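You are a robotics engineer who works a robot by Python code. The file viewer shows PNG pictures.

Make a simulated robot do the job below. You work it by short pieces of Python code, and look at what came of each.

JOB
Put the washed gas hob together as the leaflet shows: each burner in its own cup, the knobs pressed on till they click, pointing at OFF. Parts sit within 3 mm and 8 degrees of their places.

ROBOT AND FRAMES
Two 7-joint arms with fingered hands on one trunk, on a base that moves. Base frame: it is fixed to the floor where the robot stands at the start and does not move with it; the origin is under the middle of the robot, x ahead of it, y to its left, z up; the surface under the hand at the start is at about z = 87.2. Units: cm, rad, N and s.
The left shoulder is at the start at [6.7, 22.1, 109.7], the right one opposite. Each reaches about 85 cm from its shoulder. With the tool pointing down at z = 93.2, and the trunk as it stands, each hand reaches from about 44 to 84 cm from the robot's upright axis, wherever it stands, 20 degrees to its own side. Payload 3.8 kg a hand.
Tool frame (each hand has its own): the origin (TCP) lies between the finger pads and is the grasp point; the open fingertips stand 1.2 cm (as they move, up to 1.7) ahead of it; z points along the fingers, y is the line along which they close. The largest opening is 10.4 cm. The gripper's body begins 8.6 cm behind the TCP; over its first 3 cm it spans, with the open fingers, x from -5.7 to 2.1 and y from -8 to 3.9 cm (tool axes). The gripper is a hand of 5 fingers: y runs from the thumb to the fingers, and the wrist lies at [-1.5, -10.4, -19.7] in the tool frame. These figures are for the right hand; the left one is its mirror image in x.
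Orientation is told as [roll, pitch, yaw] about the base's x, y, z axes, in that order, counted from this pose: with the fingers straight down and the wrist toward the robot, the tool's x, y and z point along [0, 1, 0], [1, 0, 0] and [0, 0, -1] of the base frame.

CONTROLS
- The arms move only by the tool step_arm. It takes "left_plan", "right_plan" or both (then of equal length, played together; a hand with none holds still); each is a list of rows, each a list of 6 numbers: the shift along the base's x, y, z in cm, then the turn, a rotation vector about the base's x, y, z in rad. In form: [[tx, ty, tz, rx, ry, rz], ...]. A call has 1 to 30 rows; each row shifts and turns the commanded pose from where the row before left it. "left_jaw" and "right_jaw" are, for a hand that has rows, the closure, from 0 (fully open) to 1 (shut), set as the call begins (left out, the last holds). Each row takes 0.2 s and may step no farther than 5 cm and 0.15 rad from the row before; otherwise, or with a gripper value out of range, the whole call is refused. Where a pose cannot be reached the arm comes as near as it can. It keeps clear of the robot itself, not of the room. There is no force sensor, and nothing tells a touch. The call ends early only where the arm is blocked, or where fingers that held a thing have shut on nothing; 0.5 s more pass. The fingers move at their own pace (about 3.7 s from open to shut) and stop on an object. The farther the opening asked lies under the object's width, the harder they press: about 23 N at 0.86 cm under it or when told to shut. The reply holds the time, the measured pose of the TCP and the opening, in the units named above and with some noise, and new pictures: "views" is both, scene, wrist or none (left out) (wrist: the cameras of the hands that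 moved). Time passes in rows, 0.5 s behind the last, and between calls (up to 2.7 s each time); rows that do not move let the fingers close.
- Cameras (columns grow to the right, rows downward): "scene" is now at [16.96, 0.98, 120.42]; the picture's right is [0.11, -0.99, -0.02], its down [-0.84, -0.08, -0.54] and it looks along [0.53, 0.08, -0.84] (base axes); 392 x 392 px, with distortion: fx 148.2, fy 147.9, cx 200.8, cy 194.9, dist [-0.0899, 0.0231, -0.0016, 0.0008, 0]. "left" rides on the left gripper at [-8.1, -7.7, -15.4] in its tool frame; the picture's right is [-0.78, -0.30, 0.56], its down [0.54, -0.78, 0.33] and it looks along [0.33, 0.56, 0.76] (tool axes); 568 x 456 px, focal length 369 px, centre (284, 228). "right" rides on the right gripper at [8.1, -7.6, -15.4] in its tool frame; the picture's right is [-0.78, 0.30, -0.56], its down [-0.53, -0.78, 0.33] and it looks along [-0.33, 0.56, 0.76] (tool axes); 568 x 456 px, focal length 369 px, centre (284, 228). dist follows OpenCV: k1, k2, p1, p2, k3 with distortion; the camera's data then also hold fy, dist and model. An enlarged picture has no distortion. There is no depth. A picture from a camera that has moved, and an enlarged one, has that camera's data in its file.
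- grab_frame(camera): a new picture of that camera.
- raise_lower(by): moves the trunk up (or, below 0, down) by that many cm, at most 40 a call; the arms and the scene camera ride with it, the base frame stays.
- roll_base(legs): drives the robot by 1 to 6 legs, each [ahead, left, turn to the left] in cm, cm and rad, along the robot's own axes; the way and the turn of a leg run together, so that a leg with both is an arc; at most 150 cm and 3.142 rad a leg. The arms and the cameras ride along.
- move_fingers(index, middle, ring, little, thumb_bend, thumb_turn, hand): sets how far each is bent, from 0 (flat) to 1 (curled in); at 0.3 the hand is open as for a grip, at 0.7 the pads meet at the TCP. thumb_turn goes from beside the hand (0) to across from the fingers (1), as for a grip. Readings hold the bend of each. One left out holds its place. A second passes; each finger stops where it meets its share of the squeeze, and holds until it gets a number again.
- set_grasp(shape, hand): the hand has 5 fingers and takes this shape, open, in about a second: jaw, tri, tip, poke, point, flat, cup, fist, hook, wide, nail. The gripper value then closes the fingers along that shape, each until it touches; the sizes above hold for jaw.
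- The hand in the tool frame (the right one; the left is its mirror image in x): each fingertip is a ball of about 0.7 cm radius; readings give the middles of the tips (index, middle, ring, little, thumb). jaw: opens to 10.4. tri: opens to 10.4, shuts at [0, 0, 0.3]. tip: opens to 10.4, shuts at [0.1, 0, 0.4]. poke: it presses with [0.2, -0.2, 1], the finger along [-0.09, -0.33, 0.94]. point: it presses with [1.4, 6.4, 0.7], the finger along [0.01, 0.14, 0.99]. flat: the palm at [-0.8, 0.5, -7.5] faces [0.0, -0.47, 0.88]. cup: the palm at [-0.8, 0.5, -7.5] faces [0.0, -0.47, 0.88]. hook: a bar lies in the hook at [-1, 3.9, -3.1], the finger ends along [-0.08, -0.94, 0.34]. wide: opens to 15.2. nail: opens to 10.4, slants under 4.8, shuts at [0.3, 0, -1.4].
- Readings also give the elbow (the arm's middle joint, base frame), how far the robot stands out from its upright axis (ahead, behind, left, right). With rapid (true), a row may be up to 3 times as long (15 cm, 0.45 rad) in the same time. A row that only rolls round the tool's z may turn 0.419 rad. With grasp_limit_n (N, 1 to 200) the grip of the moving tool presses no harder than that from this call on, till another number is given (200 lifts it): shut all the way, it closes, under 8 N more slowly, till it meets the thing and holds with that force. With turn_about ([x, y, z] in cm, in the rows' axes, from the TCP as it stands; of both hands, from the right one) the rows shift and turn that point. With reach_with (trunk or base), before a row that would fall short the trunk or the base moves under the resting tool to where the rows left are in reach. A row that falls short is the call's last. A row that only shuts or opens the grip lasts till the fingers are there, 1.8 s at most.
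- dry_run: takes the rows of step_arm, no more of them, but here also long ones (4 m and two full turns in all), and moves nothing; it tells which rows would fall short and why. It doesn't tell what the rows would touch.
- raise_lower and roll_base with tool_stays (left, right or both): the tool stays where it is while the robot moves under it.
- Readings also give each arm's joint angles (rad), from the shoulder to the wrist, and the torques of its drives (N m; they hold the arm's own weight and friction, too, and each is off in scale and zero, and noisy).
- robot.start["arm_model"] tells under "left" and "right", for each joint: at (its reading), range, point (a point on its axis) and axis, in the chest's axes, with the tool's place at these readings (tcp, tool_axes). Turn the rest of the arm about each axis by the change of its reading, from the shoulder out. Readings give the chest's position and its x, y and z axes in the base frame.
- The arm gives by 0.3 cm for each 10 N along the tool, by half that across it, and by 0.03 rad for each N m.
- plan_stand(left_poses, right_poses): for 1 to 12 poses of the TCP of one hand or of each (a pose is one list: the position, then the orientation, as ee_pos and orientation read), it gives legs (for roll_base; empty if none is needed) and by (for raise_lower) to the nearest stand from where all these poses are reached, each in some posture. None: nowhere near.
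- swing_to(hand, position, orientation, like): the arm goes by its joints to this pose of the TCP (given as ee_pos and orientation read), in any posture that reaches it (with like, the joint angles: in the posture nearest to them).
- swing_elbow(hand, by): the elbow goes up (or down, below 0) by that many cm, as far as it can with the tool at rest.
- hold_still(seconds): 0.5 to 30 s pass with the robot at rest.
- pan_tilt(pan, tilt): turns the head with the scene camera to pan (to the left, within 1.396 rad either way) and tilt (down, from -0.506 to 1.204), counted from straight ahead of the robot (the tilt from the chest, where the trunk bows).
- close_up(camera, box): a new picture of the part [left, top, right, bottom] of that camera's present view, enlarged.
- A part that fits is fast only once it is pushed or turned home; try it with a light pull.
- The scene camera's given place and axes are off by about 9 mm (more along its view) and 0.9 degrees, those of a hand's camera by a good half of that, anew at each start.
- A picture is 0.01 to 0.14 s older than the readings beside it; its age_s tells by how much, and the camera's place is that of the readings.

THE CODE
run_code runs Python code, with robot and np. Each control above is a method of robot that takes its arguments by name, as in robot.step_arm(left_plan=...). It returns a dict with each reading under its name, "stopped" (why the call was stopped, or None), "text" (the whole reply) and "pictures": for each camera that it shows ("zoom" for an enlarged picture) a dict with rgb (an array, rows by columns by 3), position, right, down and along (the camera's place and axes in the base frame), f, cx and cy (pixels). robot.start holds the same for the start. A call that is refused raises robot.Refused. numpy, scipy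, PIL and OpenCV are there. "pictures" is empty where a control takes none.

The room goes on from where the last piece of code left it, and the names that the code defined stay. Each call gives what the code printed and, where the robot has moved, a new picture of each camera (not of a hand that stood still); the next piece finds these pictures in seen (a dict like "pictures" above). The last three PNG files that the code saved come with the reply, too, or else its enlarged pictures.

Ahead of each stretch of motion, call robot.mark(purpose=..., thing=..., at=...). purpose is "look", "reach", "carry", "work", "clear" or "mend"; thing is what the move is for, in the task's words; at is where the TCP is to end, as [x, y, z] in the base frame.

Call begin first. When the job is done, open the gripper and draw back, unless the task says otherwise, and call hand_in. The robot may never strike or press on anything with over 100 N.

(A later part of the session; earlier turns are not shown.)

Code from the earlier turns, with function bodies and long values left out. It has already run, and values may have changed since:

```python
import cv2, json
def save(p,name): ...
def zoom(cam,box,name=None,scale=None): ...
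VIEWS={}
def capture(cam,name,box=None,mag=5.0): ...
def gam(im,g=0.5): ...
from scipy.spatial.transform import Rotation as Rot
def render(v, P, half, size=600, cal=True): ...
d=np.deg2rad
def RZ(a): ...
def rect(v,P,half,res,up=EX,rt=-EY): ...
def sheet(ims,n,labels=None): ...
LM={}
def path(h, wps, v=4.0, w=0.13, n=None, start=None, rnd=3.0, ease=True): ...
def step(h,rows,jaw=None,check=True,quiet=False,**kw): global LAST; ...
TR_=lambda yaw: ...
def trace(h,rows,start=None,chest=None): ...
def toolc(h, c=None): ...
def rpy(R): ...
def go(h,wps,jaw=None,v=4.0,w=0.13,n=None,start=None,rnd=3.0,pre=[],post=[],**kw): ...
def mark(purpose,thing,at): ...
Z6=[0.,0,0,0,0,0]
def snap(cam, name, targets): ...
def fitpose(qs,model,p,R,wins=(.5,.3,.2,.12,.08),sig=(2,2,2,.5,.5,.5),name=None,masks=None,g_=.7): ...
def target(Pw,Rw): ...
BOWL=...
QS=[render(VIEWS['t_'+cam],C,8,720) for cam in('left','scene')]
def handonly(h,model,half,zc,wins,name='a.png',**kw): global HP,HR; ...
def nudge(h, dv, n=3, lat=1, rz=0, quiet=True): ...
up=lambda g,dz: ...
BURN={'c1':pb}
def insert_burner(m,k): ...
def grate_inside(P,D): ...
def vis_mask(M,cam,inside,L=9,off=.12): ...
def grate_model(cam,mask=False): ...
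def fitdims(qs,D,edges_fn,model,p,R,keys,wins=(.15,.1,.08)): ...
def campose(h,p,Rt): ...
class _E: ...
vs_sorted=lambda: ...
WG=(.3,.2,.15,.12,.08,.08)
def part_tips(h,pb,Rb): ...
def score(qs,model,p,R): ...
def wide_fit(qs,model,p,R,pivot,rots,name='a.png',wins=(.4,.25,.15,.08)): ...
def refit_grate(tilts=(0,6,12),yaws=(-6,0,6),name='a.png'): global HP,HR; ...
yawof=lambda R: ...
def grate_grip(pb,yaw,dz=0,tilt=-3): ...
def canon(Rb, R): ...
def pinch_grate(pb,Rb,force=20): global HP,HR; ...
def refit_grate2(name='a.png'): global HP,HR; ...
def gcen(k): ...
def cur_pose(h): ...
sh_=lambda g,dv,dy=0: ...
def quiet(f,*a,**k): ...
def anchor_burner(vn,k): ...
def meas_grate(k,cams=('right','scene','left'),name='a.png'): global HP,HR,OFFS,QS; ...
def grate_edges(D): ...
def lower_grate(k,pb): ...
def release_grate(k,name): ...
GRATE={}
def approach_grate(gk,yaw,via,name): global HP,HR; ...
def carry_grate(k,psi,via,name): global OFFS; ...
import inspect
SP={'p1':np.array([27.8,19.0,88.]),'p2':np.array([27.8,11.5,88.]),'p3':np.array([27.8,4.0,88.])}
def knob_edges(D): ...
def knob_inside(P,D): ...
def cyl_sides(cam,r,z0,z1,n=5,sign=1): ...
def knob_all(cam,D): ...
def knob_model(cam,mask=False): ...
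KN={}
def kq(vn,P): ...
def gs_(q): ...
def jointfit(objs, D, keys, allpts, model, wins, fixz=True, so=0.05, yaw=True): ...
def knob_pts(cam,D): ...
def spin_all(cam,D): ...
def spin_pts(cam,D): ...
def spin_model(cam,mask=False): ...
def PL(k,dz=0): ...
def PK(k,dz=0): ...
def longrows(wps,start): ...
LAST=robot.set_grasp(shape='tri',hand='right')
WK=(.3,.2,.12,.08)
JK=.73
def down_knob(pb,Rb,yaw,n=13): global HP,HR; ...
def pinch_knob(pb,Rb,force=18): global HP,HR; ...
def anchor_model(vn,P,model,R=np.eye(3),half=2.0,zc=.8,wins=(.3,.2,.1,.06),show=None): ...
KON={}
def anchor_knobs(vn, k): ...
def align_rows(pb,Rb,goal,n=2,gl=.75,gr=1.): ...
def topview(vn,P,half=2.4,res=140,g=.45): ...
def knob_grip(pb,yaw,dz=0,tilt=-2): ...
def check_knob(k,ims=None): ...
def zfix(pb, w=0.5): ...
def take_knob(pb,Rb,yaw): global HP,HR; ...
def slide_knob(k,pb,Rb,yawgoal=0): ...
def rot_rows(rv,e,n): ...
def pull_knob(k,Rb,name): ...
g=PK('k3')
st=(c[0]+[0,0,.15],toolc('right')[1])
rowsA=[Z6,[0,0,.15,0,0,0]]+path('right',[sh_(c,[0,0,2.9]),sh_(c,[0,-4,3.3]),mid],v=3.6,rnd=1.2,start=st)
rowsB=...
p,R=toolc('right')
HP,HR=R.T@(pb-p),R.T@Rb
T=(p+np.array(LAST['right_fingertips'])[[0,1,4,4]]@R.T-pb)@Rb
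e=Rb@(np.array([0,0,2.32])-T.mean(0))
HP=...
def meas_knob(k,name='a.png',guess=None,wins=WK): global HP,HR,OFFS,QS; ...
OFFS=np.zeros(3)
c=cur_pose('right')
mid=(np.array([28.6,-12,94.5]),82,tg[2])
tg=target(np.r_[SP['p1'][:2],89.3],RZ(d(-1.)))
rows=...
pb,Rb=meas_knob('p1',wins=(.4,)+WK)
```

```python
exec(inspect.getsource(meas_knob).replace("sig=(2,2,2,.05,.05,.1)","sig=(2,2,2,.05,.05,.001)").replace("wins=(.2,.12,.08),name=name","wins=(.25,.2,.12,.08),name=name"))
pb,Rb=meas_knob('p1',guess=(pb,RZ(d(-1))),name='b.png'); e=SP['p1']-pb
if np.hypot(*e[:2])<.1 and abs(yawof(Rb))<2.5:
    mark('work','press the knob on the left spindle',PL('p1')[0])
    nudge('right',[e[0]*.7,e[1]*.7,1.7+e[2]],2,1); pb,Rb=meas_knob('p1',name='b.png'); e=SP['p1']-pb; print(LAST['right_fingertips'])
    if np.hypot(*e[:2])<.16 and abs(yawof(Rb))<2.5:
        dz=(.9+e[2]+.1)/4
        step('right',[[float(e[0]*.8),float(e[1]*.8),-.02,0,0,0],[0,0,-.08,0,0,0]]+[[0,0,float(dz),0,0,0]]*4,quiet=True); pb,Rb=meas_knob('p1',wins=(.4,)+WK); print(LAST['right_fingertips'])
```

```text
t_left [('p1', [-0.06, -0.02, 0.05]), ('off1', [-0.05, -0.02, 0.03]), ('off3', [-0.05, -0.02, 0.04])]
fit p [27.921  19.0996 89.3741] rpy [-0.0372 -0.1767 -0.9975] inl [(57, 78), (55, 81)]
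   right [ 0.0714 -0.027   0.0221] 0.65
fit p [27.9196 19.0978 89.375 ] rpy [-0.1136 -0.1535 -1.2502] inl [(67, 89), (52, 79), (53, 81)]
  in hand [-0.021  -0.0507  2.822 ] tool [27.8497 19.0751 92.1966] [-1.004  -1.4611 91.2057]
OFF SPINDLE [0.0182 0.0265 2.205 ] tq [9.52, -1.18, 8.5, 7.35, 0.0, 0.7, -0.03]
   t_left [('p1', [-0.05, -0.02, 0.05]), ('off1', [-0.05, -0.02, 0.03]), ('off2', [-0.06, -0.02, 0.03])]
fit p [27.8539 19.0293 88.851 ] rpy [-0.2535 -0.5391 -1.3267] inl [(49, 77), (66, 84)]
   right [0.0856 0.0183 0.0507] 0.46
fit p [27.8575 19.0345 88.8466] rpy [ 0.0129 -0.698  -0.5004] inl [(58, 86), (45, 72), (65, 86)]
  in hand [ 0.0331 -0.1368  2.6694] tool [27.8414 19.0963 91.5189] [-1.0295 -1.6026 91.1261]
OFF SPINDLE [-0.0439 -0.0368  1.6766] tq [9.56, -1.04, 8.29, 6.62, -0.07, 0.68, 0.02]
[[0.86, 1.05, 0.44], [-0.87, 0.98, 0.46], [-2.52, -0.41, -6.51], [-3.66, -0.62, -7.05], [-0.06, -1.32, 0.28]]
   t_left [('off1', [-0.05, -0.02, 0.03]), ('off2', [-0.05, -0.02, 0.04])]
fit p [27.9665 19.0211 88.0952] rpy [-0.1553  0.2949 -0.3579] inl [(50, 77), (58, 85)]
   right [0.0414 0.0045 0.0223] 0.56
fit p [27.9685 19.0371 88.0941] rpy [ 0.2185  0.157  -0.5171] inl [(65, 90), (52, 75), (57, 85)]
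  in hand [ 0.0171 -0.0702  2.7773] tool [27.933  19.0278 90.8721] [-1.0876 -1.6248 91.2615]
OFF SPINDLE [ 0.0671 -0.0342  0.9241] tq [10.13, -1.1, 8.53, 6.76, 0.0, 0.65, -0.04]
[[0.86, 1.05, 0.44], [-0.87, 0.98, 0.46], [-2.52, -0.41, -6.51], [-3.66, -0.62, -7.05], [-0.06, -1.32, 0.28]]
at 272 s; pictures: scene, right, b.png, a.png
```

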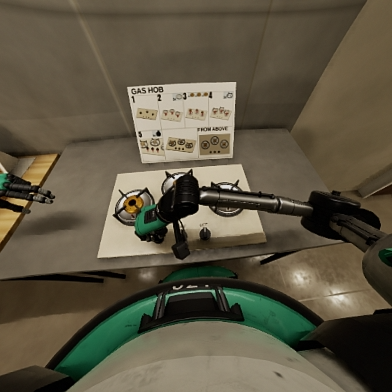

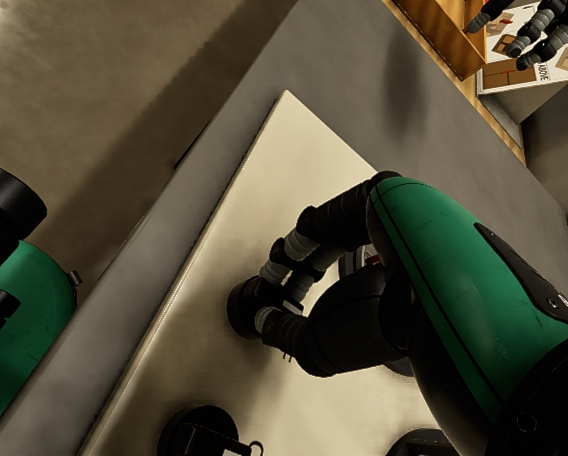

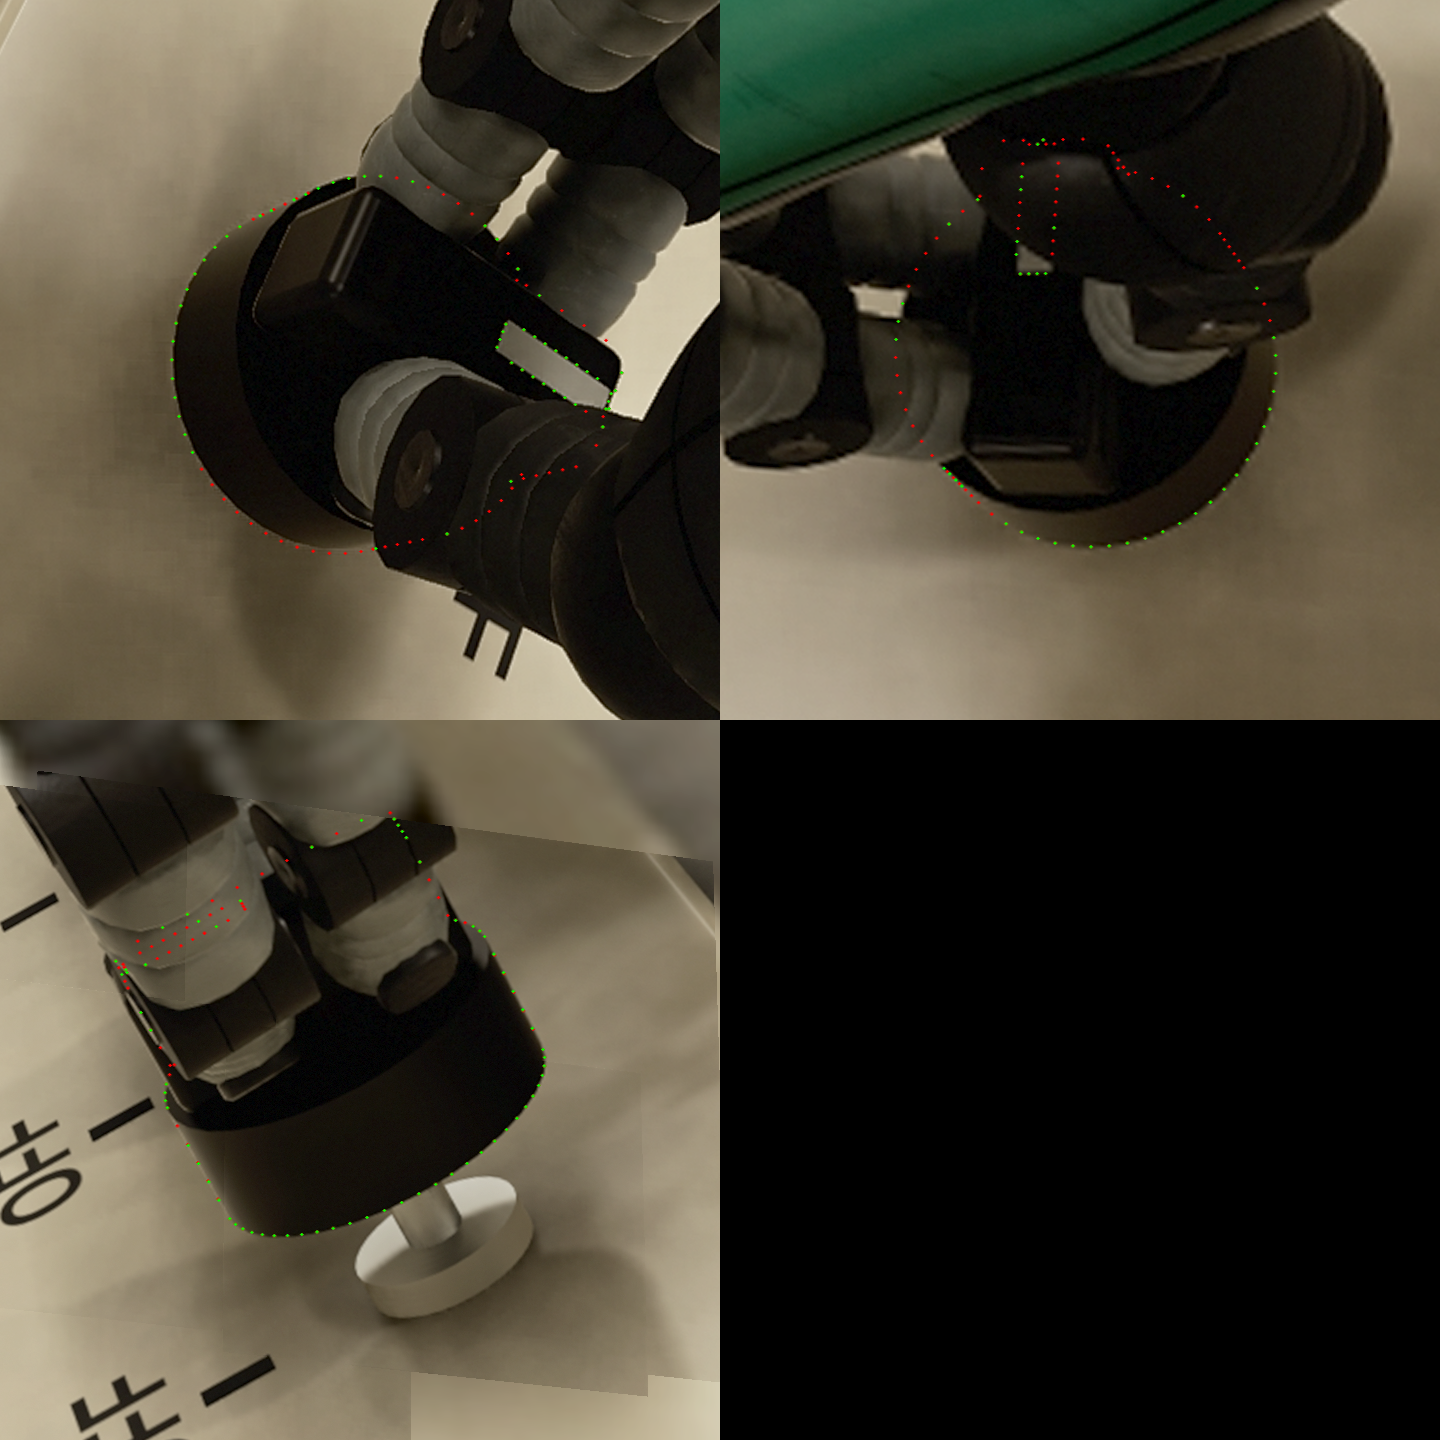

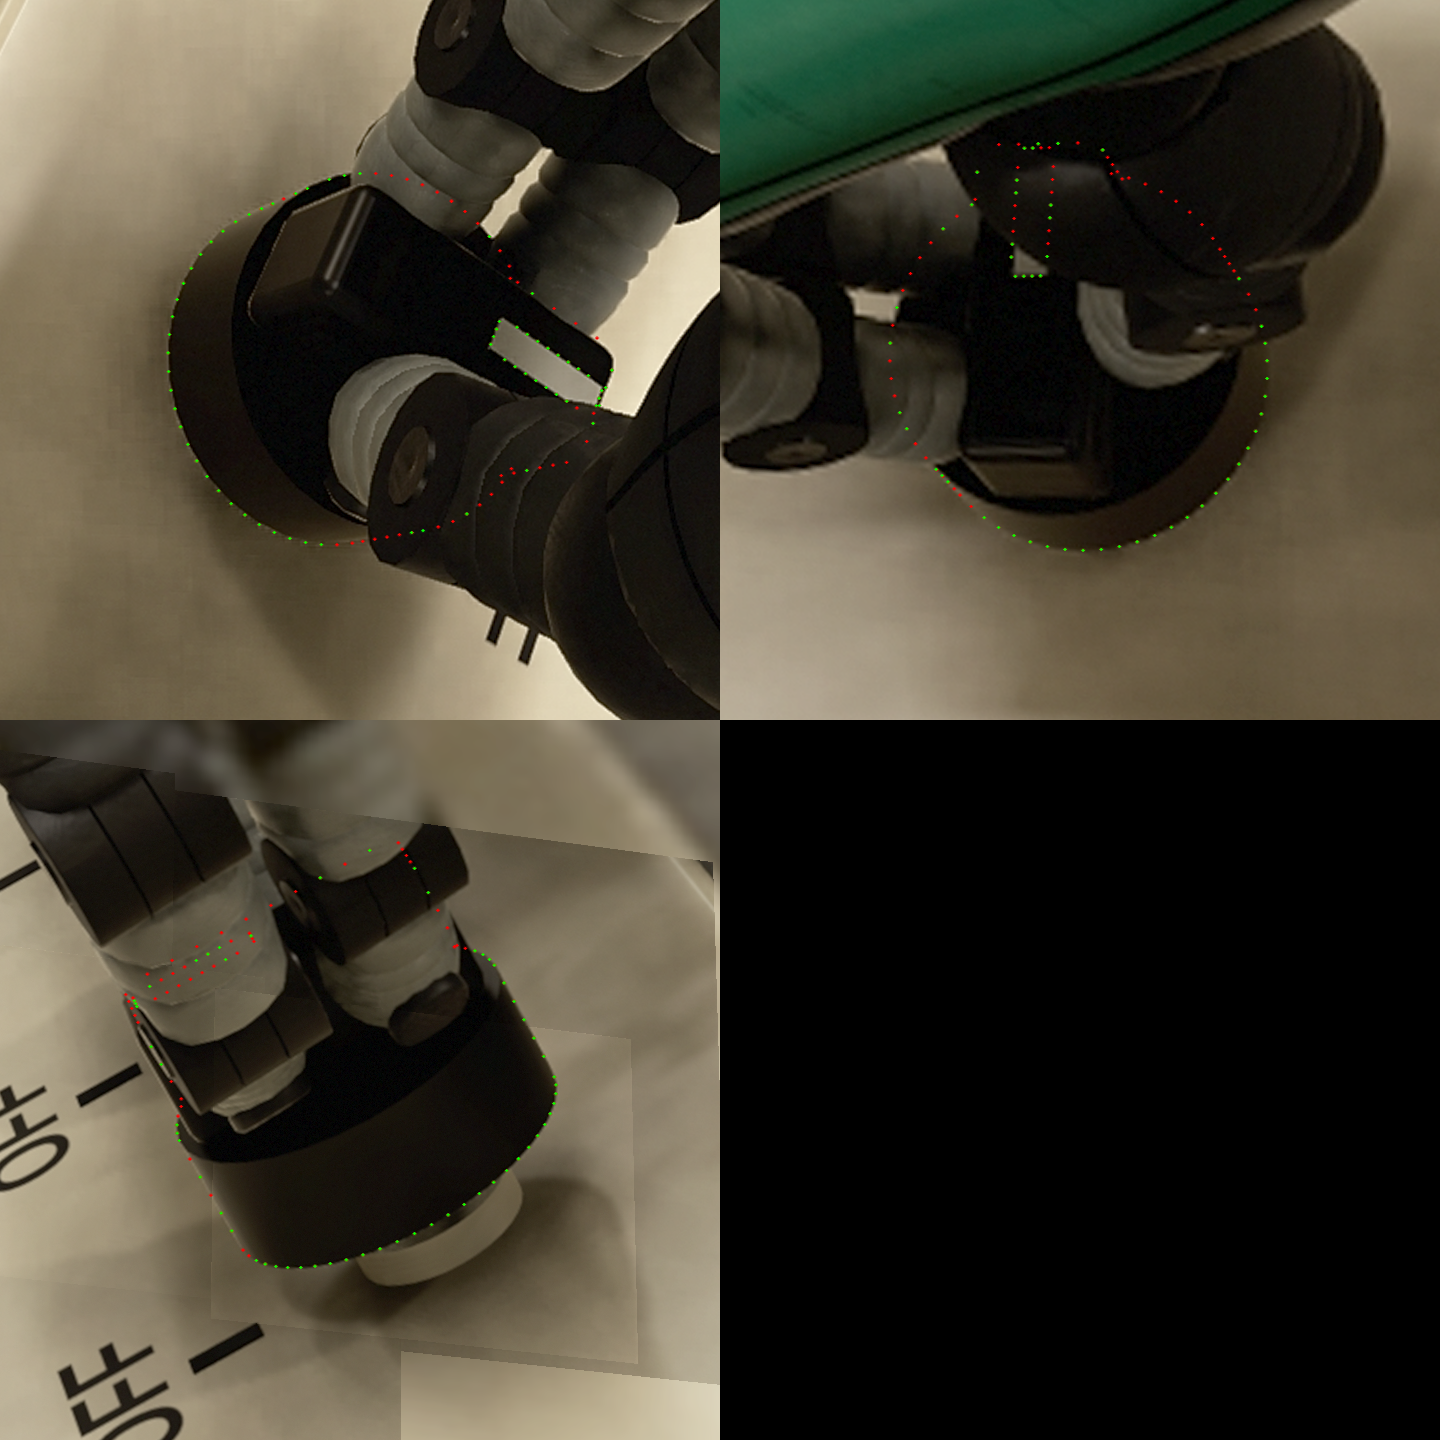

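```python
nudge('right',[-.05,.025,-1.25],6,2); pb,Rb=meas_knob('p1',guess=(SP['p1']+[0,0,.45],Rb),name='b.png'); print(LAST['right_fingertips'])
if pb[2]-SP['p1'][2]<.47: pb,Rb=pull_knob('p1',Rb,'left knob')
```

```text
t_left [('off1', [-0.19, -0.05, 0.09]), ('off2', [-0.2, -0.05, 0.09])]
fit p [27.9002 19.0555 87.5655] rpy [-1.8269  0.979  -0.5324] inl [(43, 76), (47, 76)]
   right [ 0.0638 -0.0574  0.0042] 0.36633663366336633
fit p [27.9075 19.0587 87.5337] rpy [-2.8418  0.8985 -3.1323] inl [(54, 85), (44, 78), (49, 80)]
  in hand [ 0.0397 -0.171   2.6795] tool [27.8859 19.1409 90.2177] [-1.2684 -1.8868 91.3041]
OFF SPINDLE [ 0.0061 -0.0126  0.3637] tq [7.25, 0.3, 3.55, 3.3, -0.28, -0.2, -0.13]
[[0.92, 1.01, 0.36], [-0.87, 0.98, 0.46], [-2.52, -0.41, -6.51], [-3.66, -0.62, -7.05], [-0.06, -1.32, 0.28]]
t 274.7 stopped None | base [1.61, 7.94, 0.003] chest [0.56, 7.98, 125.09]
right [27.77, 19.19, 90.56] [-0.97 -1.55 91.16] gap 0.94 tri [0.67, 0.67, 1.0, 1.0, 0.66, 1.0]
  tips [[0.89, 1.24, 0.36], [-0.9, 1.15, 0.43], [-2.5, -0.52, -6.46], [-3.59, -0.8, -6.95], [0.13, -1.29, 0.34]]
  q [0.806, 0.438, -1.326, 2.089, 0.922, -1.112, -0.127] tq [11.61, -2.74, 10.73, 8.81, 0.1, 1.02, 0.06] elbow [23.66, -23.97, 105.29]
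["right joints allow a turn about the tool's z of: [1.92, -3.316]"]
   t_left [('off1', [-0.04, -0.02, 0.04]), ('off2', [-0.03, -0.02, 0.04])]
fit p [27.9019 18.9788 87.5566] rpy [-7.3436 -0.3832 -3.1544] inl [(46, 76), (43, 69)]
   right [ 0.0359 -0.0483 -0.0049] 0.375
fit p [27.8965 19.0433 87.5228] rpy [-4.0604  0.2325 -8.7376] inl [(61, 94), (37, 74), (44, 75)]
  in hand [-0.0557 -0.0856  3.1817] tool [27.7863 19.0385 90.7043] [-0.9835 -1.5863 91.218 ]
OFF SPINDLE [-0.0049 -0.028   0.3528] tq [11.61, -2.74, 10.73, 8.81, 0.1, 1.02, 0.06]
at 275 s; pictures: scene, b.png, a.png
```

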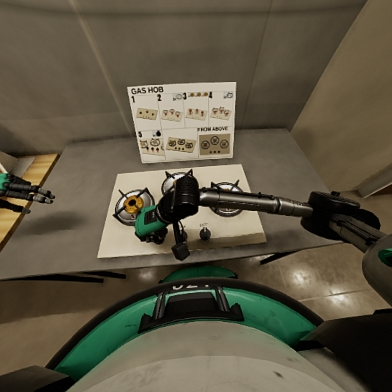

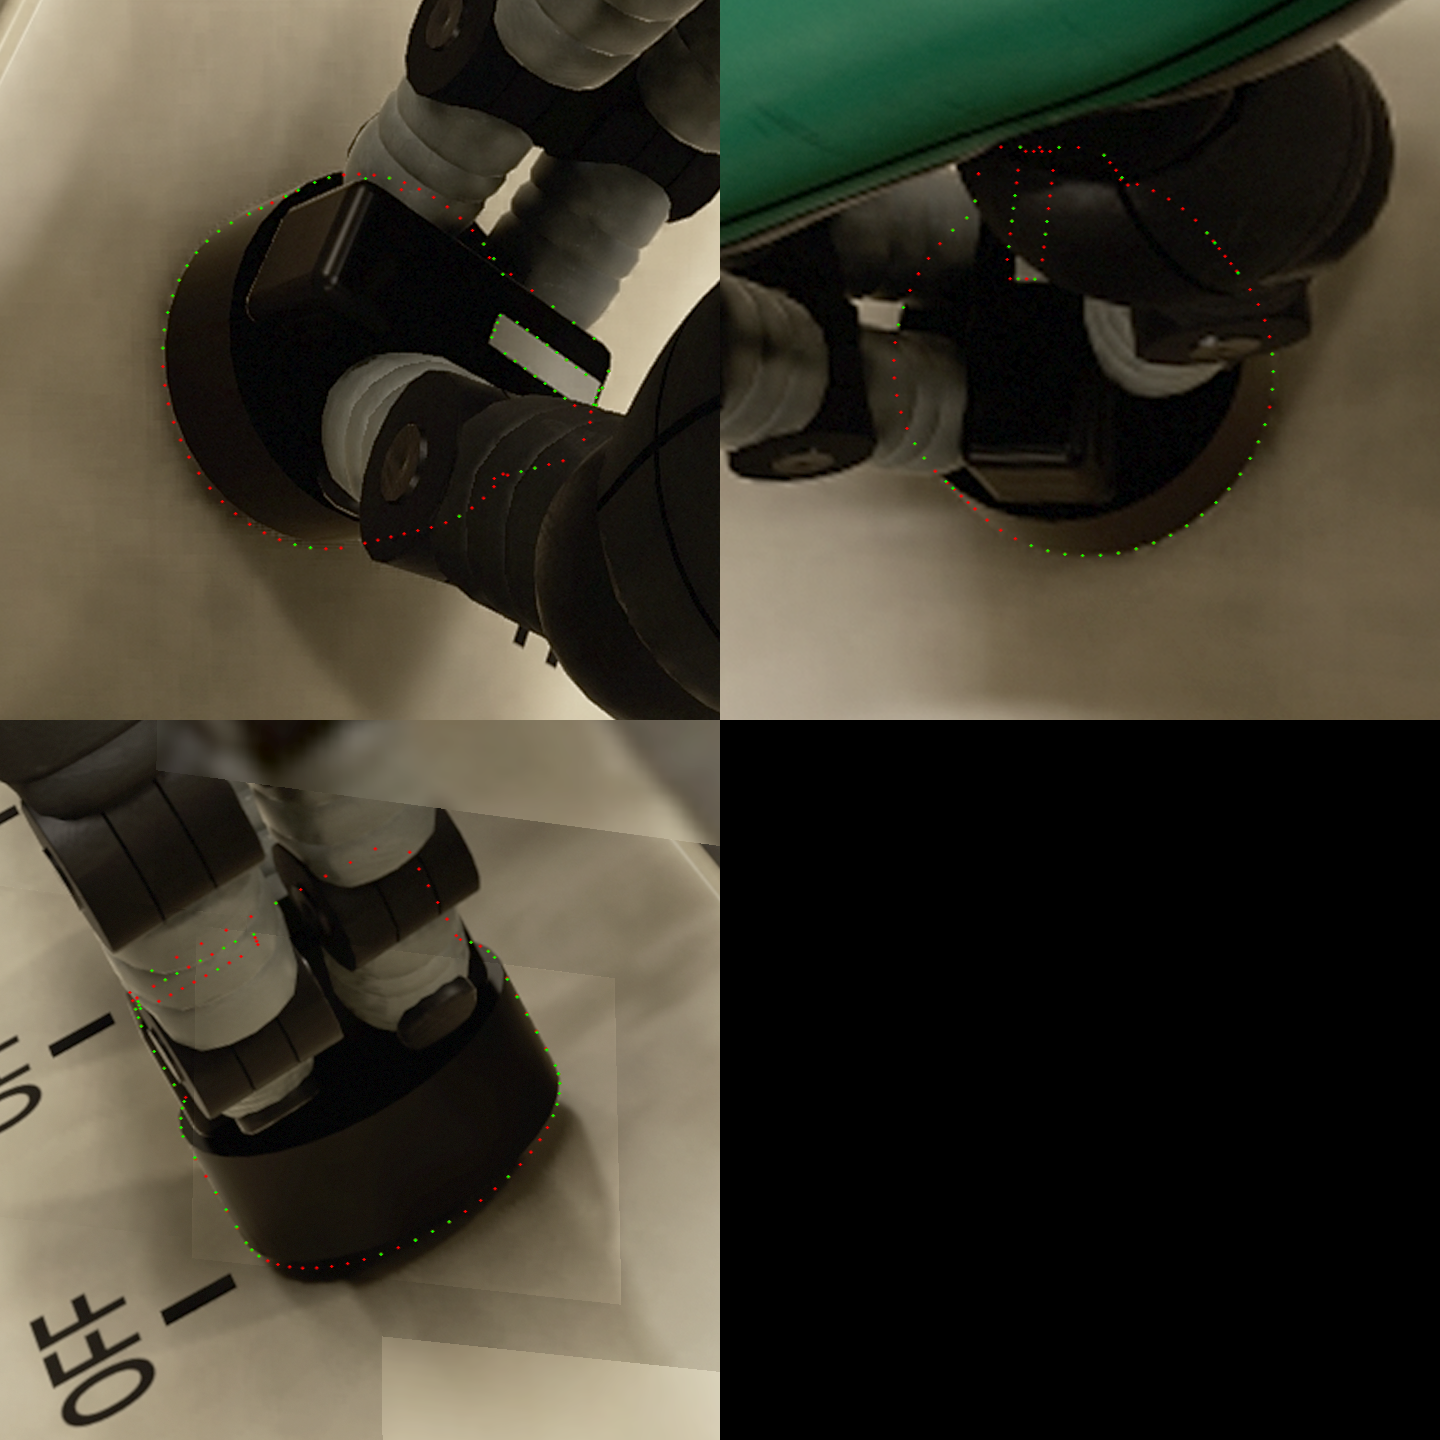

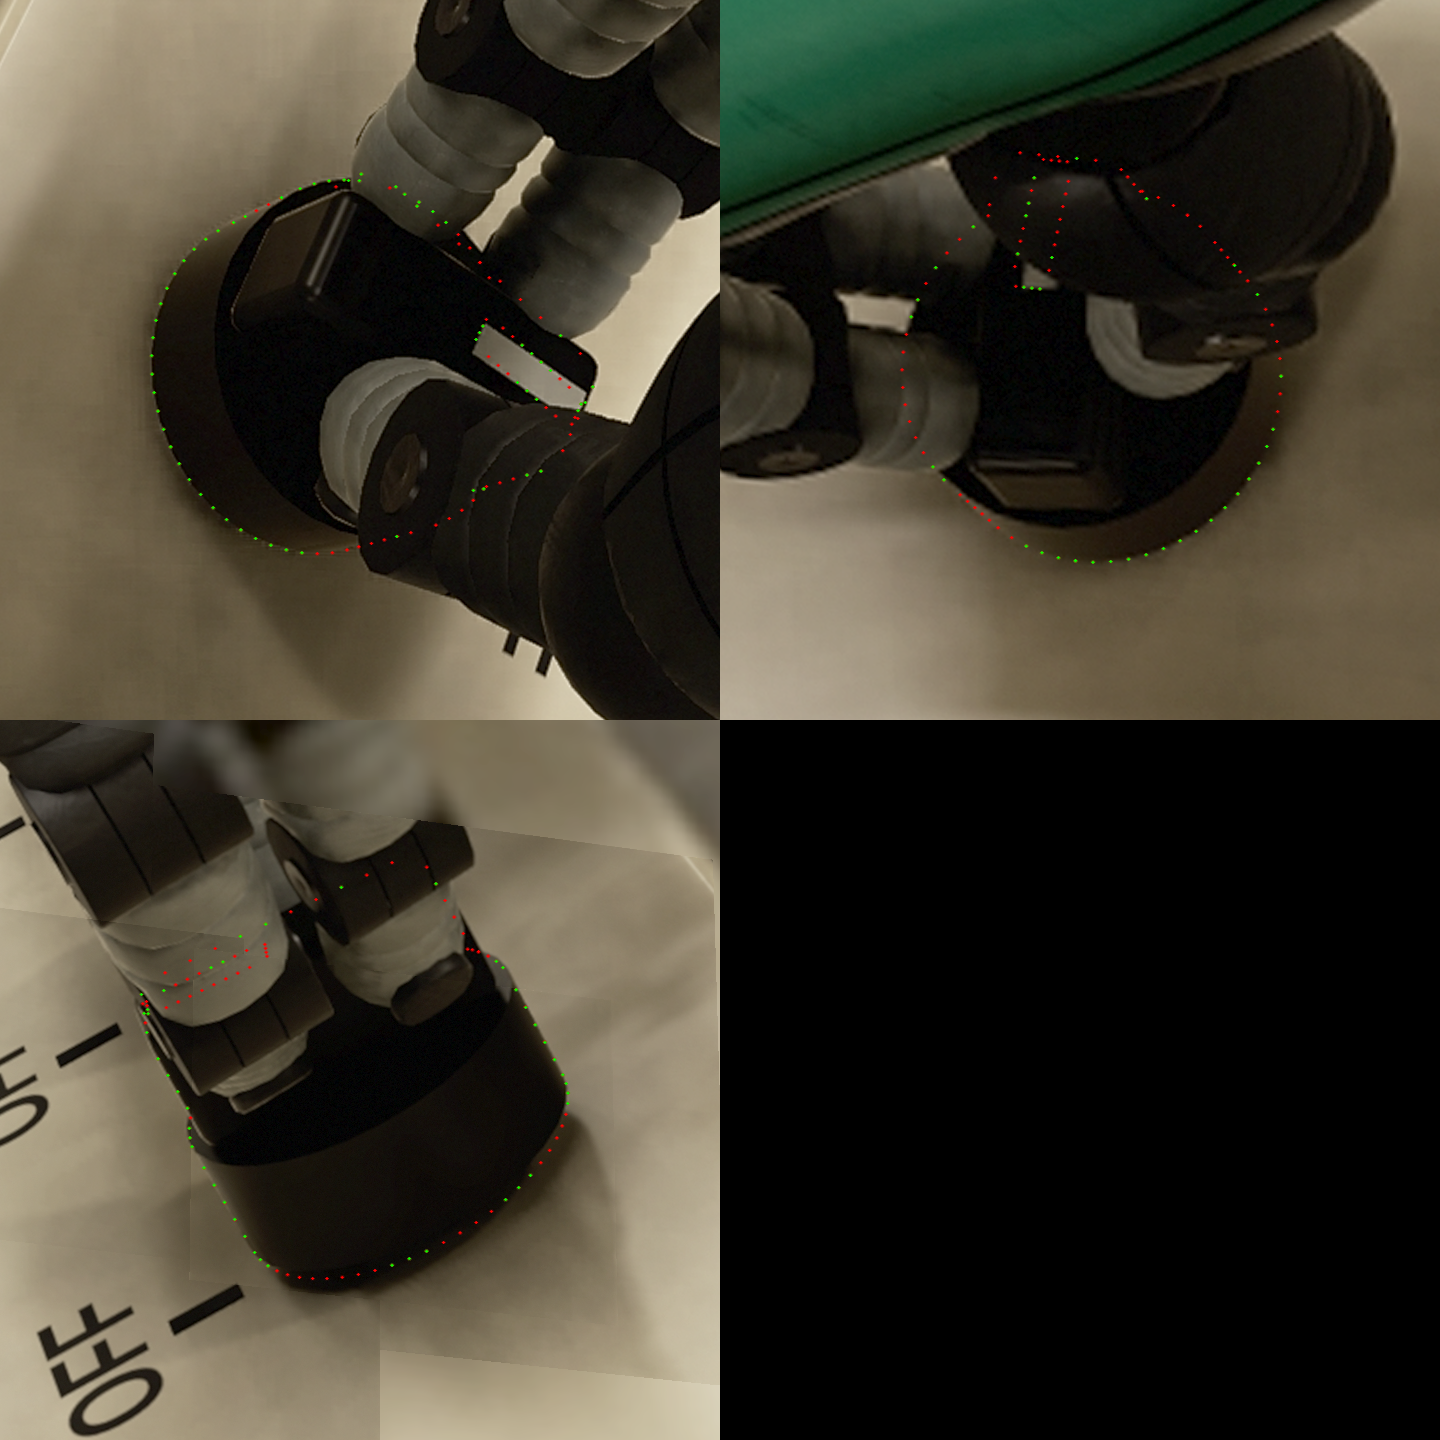

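```python
C=SP['p1']+[0,0,.4+2.82]
for cam in ('right','scene'):
    ex=VIEWS['t_'+cam]['ex']; snap(cam,'u_'+cam,[(C,2.4)])['ex']=ex
ims=[topview('u_right',C),topview('u_scene',C)]
for im in ims:
    n=(im.shape[0]-1)//2; cv2.line(im,(n,0),(n,2*n),(0,255,0),1); cv2.line(im,(0,n),(2*n,n),(0,255,0),1)
save(sheet(ims,2),'a.png')
c=cur_pose('right'); end=(np.array([38,-24,101.]),60,np.zeros(3))
rowsA=[Z6,[0,0,.15,0,0,0]]+path('right',[sh_(c,[0,0,3.2]),([31,8,97],88,c[2]),end],v=3.8,rnd=1.5,start=(c[0]+[0,0,.15],toolc('right')[1])); trace('right',rowsA); print(robot.dry_run(right_plan=rowsA)['text'])
```

```text
0.43@44 0.42@44 0.40@44 0.34@36 0.28@32 0.24@24 0.20@20 0.17@20 0.15@20 0.14@20 0.15@20 0.17@24 0.21@24 0.25@28 0.31@32 0.36@36 0.40@40
every row is in reach
right fingertips at the last pose, as now bent (base frame): [[37.9, -22.4, 100.8], [39.4, -23.4, 100.7], [40.0, -25.5, 107.5], [40.9, -26.3, 108.0], [37.4, -24.9, 100.8]]
at 275 s; pictures: scene, a.png
```

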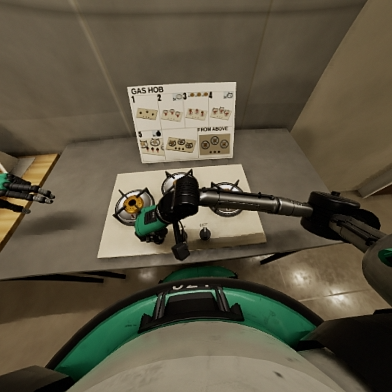

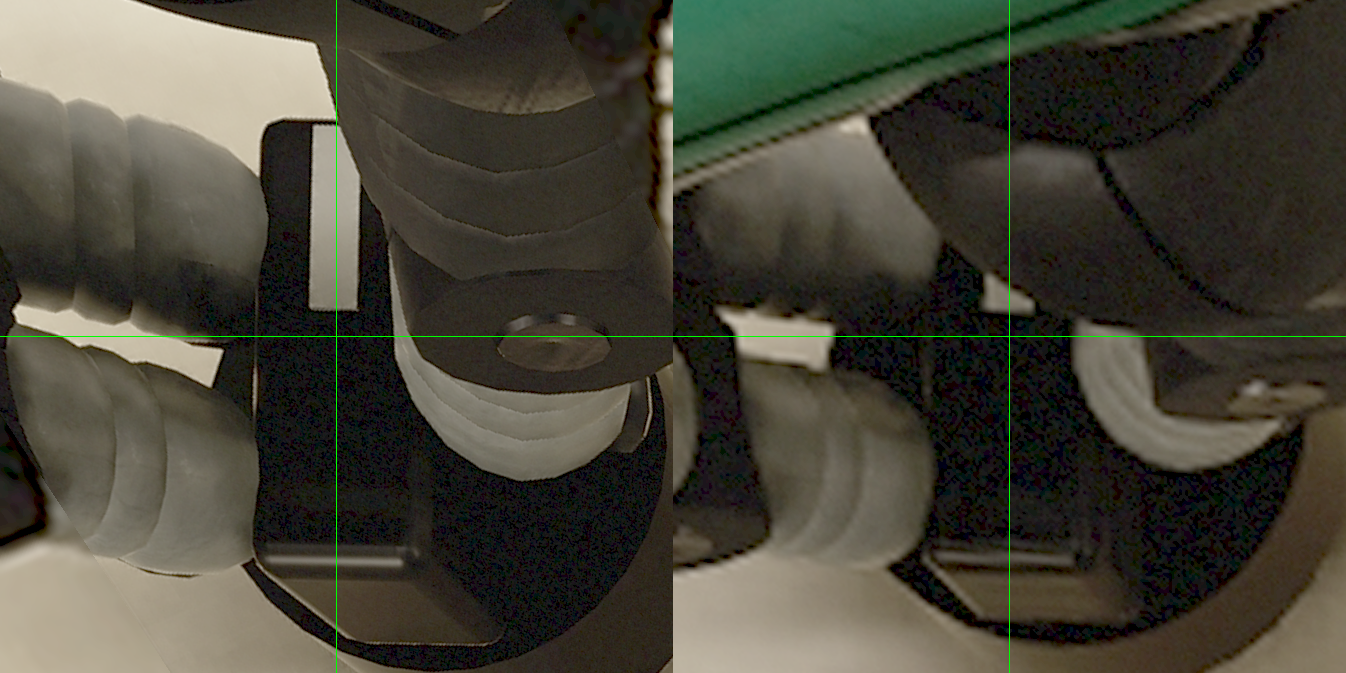

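```python
KON['p1']=(SP['p1']+[0,0,.4],RZ(d(-1.2)))
mark('clear','left knob and the hob',end[0]); step('right',rowsA,jaw=0.0,grasp_limit_n=10)
for k in KON: check_knob(k)
v=capture('scene','s9',[90,70,280,265],5.0); v['ex']=np.array([-.005,.005,0,0,0,0])
im,have,W=rect(v,np.array([40.5,11.5,88.5]),29,24); save(gam(im[230:-230],.8),'a.png')
z=zoom('scene',[122,65,240,183]); save(cv2.resize(render(v,np.array([67,7.8,100.]),24,1400)['rgb'],None,fx=1,fy=1),'b.png')
```

```text
t 281.0 stopped None | base [1.61, 7.94, 0.003] chest [0.53, 7.96, 125.08]
right [37.94, -23.96, 101.16] [-0.17  0.23 59.93] gap 9.72 tri [0.31, 0.3, 0.95, 0.96, 0.34, 0.97]
  tips [[0.91, 5.76, 0.33], [-0.83, 5.8, 0.44], [-2.49, -0.71, -5.58], [-3.62, -0.8, -6.03], [0.02, -6.02, 0.12]]
  q [0.73, 1.782, -0.887, 2.122, 2.11, -0.845, -0.895] tq [5.72, 6.04, 10.51, 0.79, 0.25, 0.34, 0.09] elbow [3.76, -43.26, 129.23]
["right joints allow a turn about the tool's z of: [0.524, -2.793]"]
   u_scene []
   u_left [('off1', [-0.06, -0.02, 0.04])]
fit p [27.879   4.2971 87.6076] rpy [ 2.1067  0.7975 -7.6645] inl [(35, 67), (67, 85)]
p3 [-0.0234  0.2076  0.4376]
   u_scene []
   u_left [('off2', [-0.04, -0.02, 0.04]), ('off1', [-0.04, -0.02, 0.04])]
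fit p [27.8925 11.5648 87.5852] rpy [-0.1768  0.5132  1.8876] inl [(84, 98), (53, 77)]
p2 [-0.0106 -0.0169  0.4152]
   u_scene []
   u_left [('off1', [-0.05, -0.02, 0.04])]
fit p [27.8931 19.0637 87.5794] rpy [-0.1985  0.4926 -1.4526] inl [(91, 99), (56, 76)]
p1 [-0.0083 -0.0076  0.4094]
at 300 s; pictures: scene, right, c.png, a.png, b.png
```

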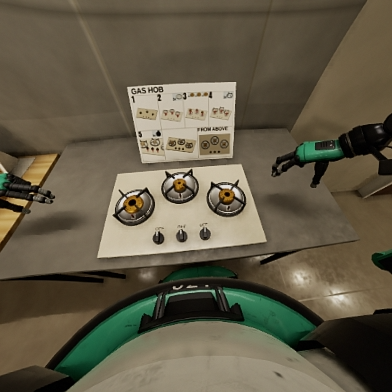

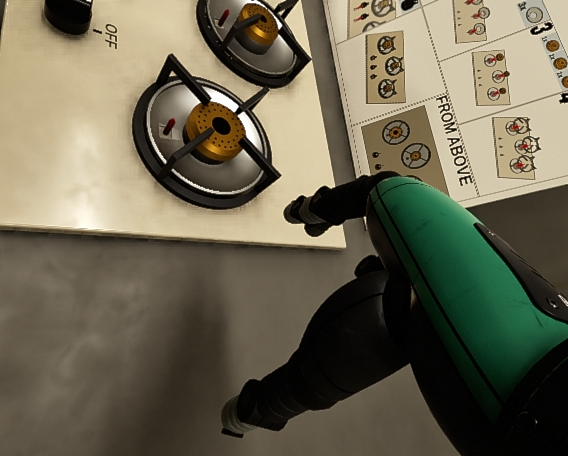

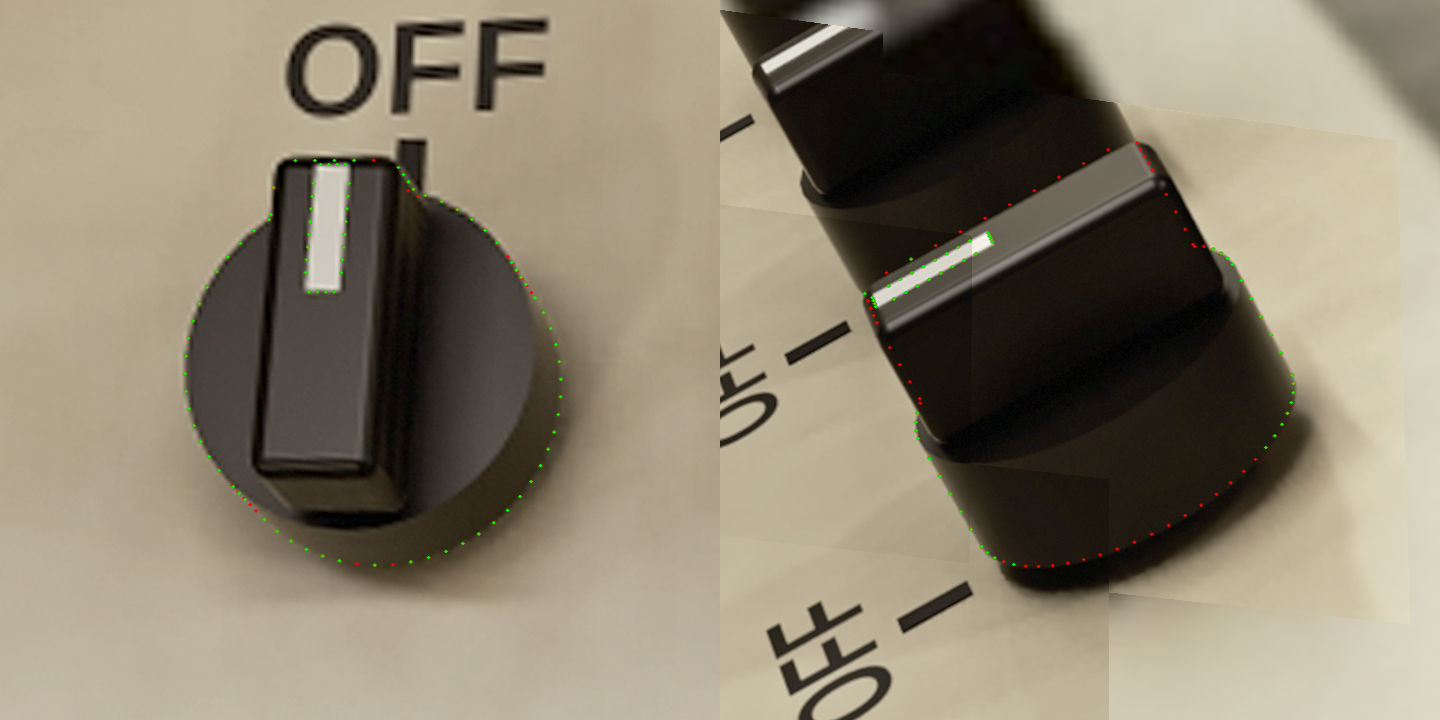

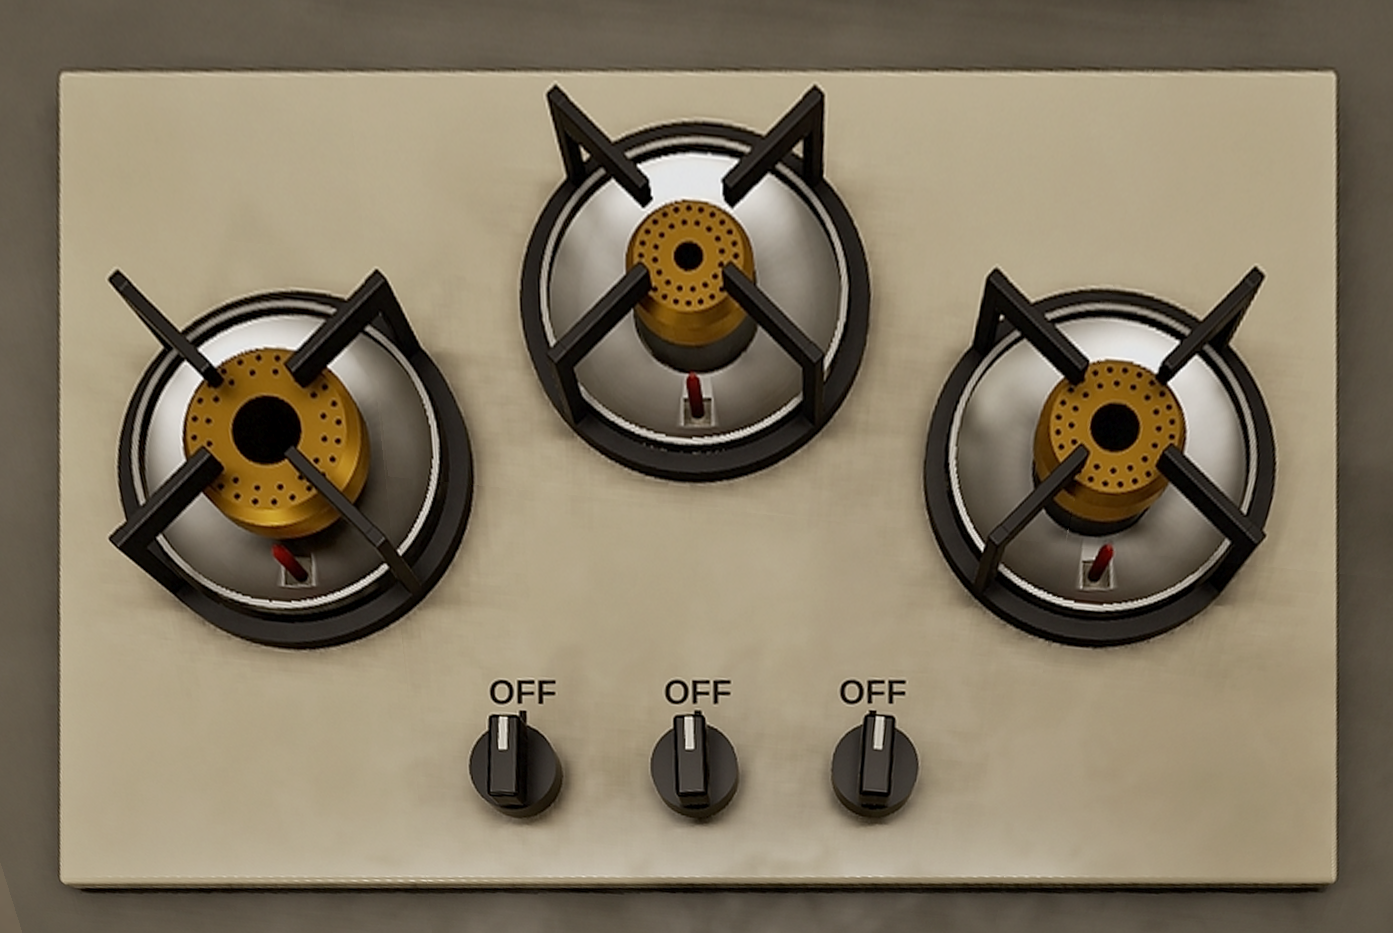

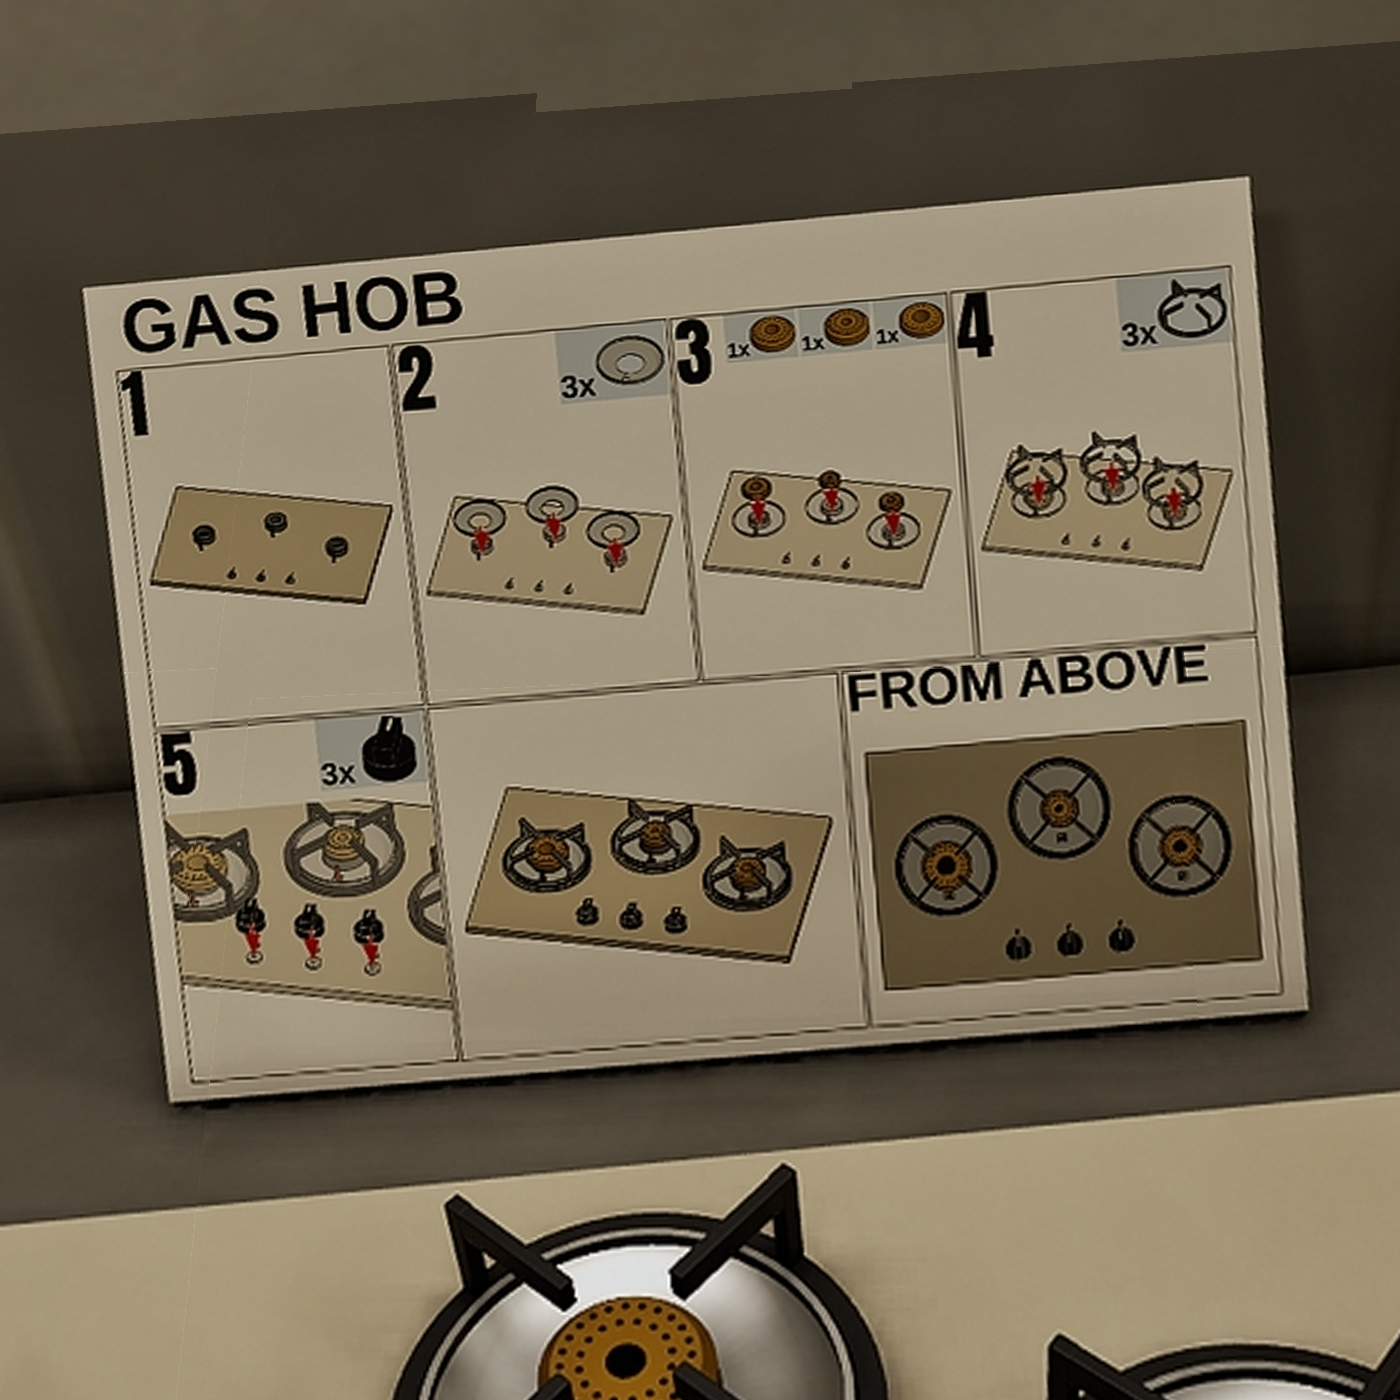

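```python
v=snap('scene','u_scene',[(SP[k]+[0,0,1.8],3.4) for k in SP]); v['ex']=np.array([-.005,.005,0,0,0,0])
ims=[]
for k in SP:
    C=SP[k]+[0,0,.4]; a=fitpose([render(v,C+[0,0,1.2],3.6,720)],knob_model,C,RZ(d({'p1':-1.4,'p2':1.8,'p3':-3.7}[k])),wins=(.15,.1,.08),sig=(2,2,.02,.005,.005,.5)); print(k,a[0]-SP[k])
    im=topview('u_scene',C+[0,0,2.82],2.4,100,.7); n=(im.shape[0]-1)//2; cv2.line(im,(n,0),(n,2*n),(0,255,0),1); cv2.line(im,(0,n),(2*n,n),(0,255,0),1); ims.append(im)
save(sheet(ims,3),'a.png')
for k,nm in zip(('c1','c2','c3'),(None,'b.png','c.png')):
    pb,Rb=GRATE[k]; C=pb+[0,0,2.2]; qs=[]
    for cam in ('scene','left'):
        v=snap(cam,'t_'+cam,[(C,9.5),(BURN[k]-[0,0,.6],4.6)]); anchor_burner('t_'+cam,k); qs.append(render(v,C,9.5,720))
    a=fitpose(qs,grate_model,pb,Rb,wins=WG,name=nm); print(k,'support off cup',a[0]-LM[k]['P'],'burner',BURN[k]-LM[k]['P'],'bowl',BOWL[k][0]-LM[k]['P'],yawof(BOWL[k][1]))
```

```text
fit p [27.897  19.0725 87.5612] rpy [ 0.0148  0.5515 -0.6455] inl [(91, 99)]
p1 [-0.0045  0.0012  0.3912]
fit p [27.8998 11.5736 87.5651] rpy [-0.1668  0.4754  1.7657] inl [(83, 98)]
p2 [-0.0033 -0.0081  0.3951]
fit p [27.9072  4.0874 87.5604] rpy [ 0.2682  0.5821 -3.2703] inl [(83, 98)]
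p3 [ 0.0048 -0.0022  0.3904]
  anchor t_scene [-0.0123  0.0031 -0.0061] 259
  anchor t_left [-0.09    0.0011 -0.0594] 198
fit p [40.8339 28.5774 87.1456] rpy [ -0.0195   0.0505 -44.8492] inl [(219, 239), (180, 227)]
c1 support off cup [-0.058   0.0205 -1.8118] burner [-0.019  -0.0371  1.3611] bowl [ 0.0922  0.036  -1.7706] 179.97516653209496
  anchor t_scene [-0.0077 -0.0018 -0.0061] 267
  anchor t_left [-0.0905 -0.0073 -0.0692] 236
fit p [47.9822 11.6121 87.1562] rpy [ -0.0172   0.0342 -45.0615] inl [(240, 251), (233, 264)]
c2 support off cup [ 0.0802  0.0411 -1.7959] burner [-0.0493  0.0615  1.3674] bowl [-0.0944  0.0137 -1.7674] -179.75237588577076
  anchor t_scene [-0.0117  0.0028 -0.008 ] 264
  anchor t_left [-0.0592  0.0037 -0.0515] 230
fit p [40.9092 -5.4838 87.1722] rpy [ 0.02   0.038 45.208] inl [(218, 262), (217, 267)]
c3 support off cup [ 0.0005 -0.0609 -1.7802] burner [ 0.0654 -0.0052  1.3885] bowl [-0.029  -0.0177 -1.7728] -179.69039152601317
at 313 s; pictures: a.png, b.png, c.png
```

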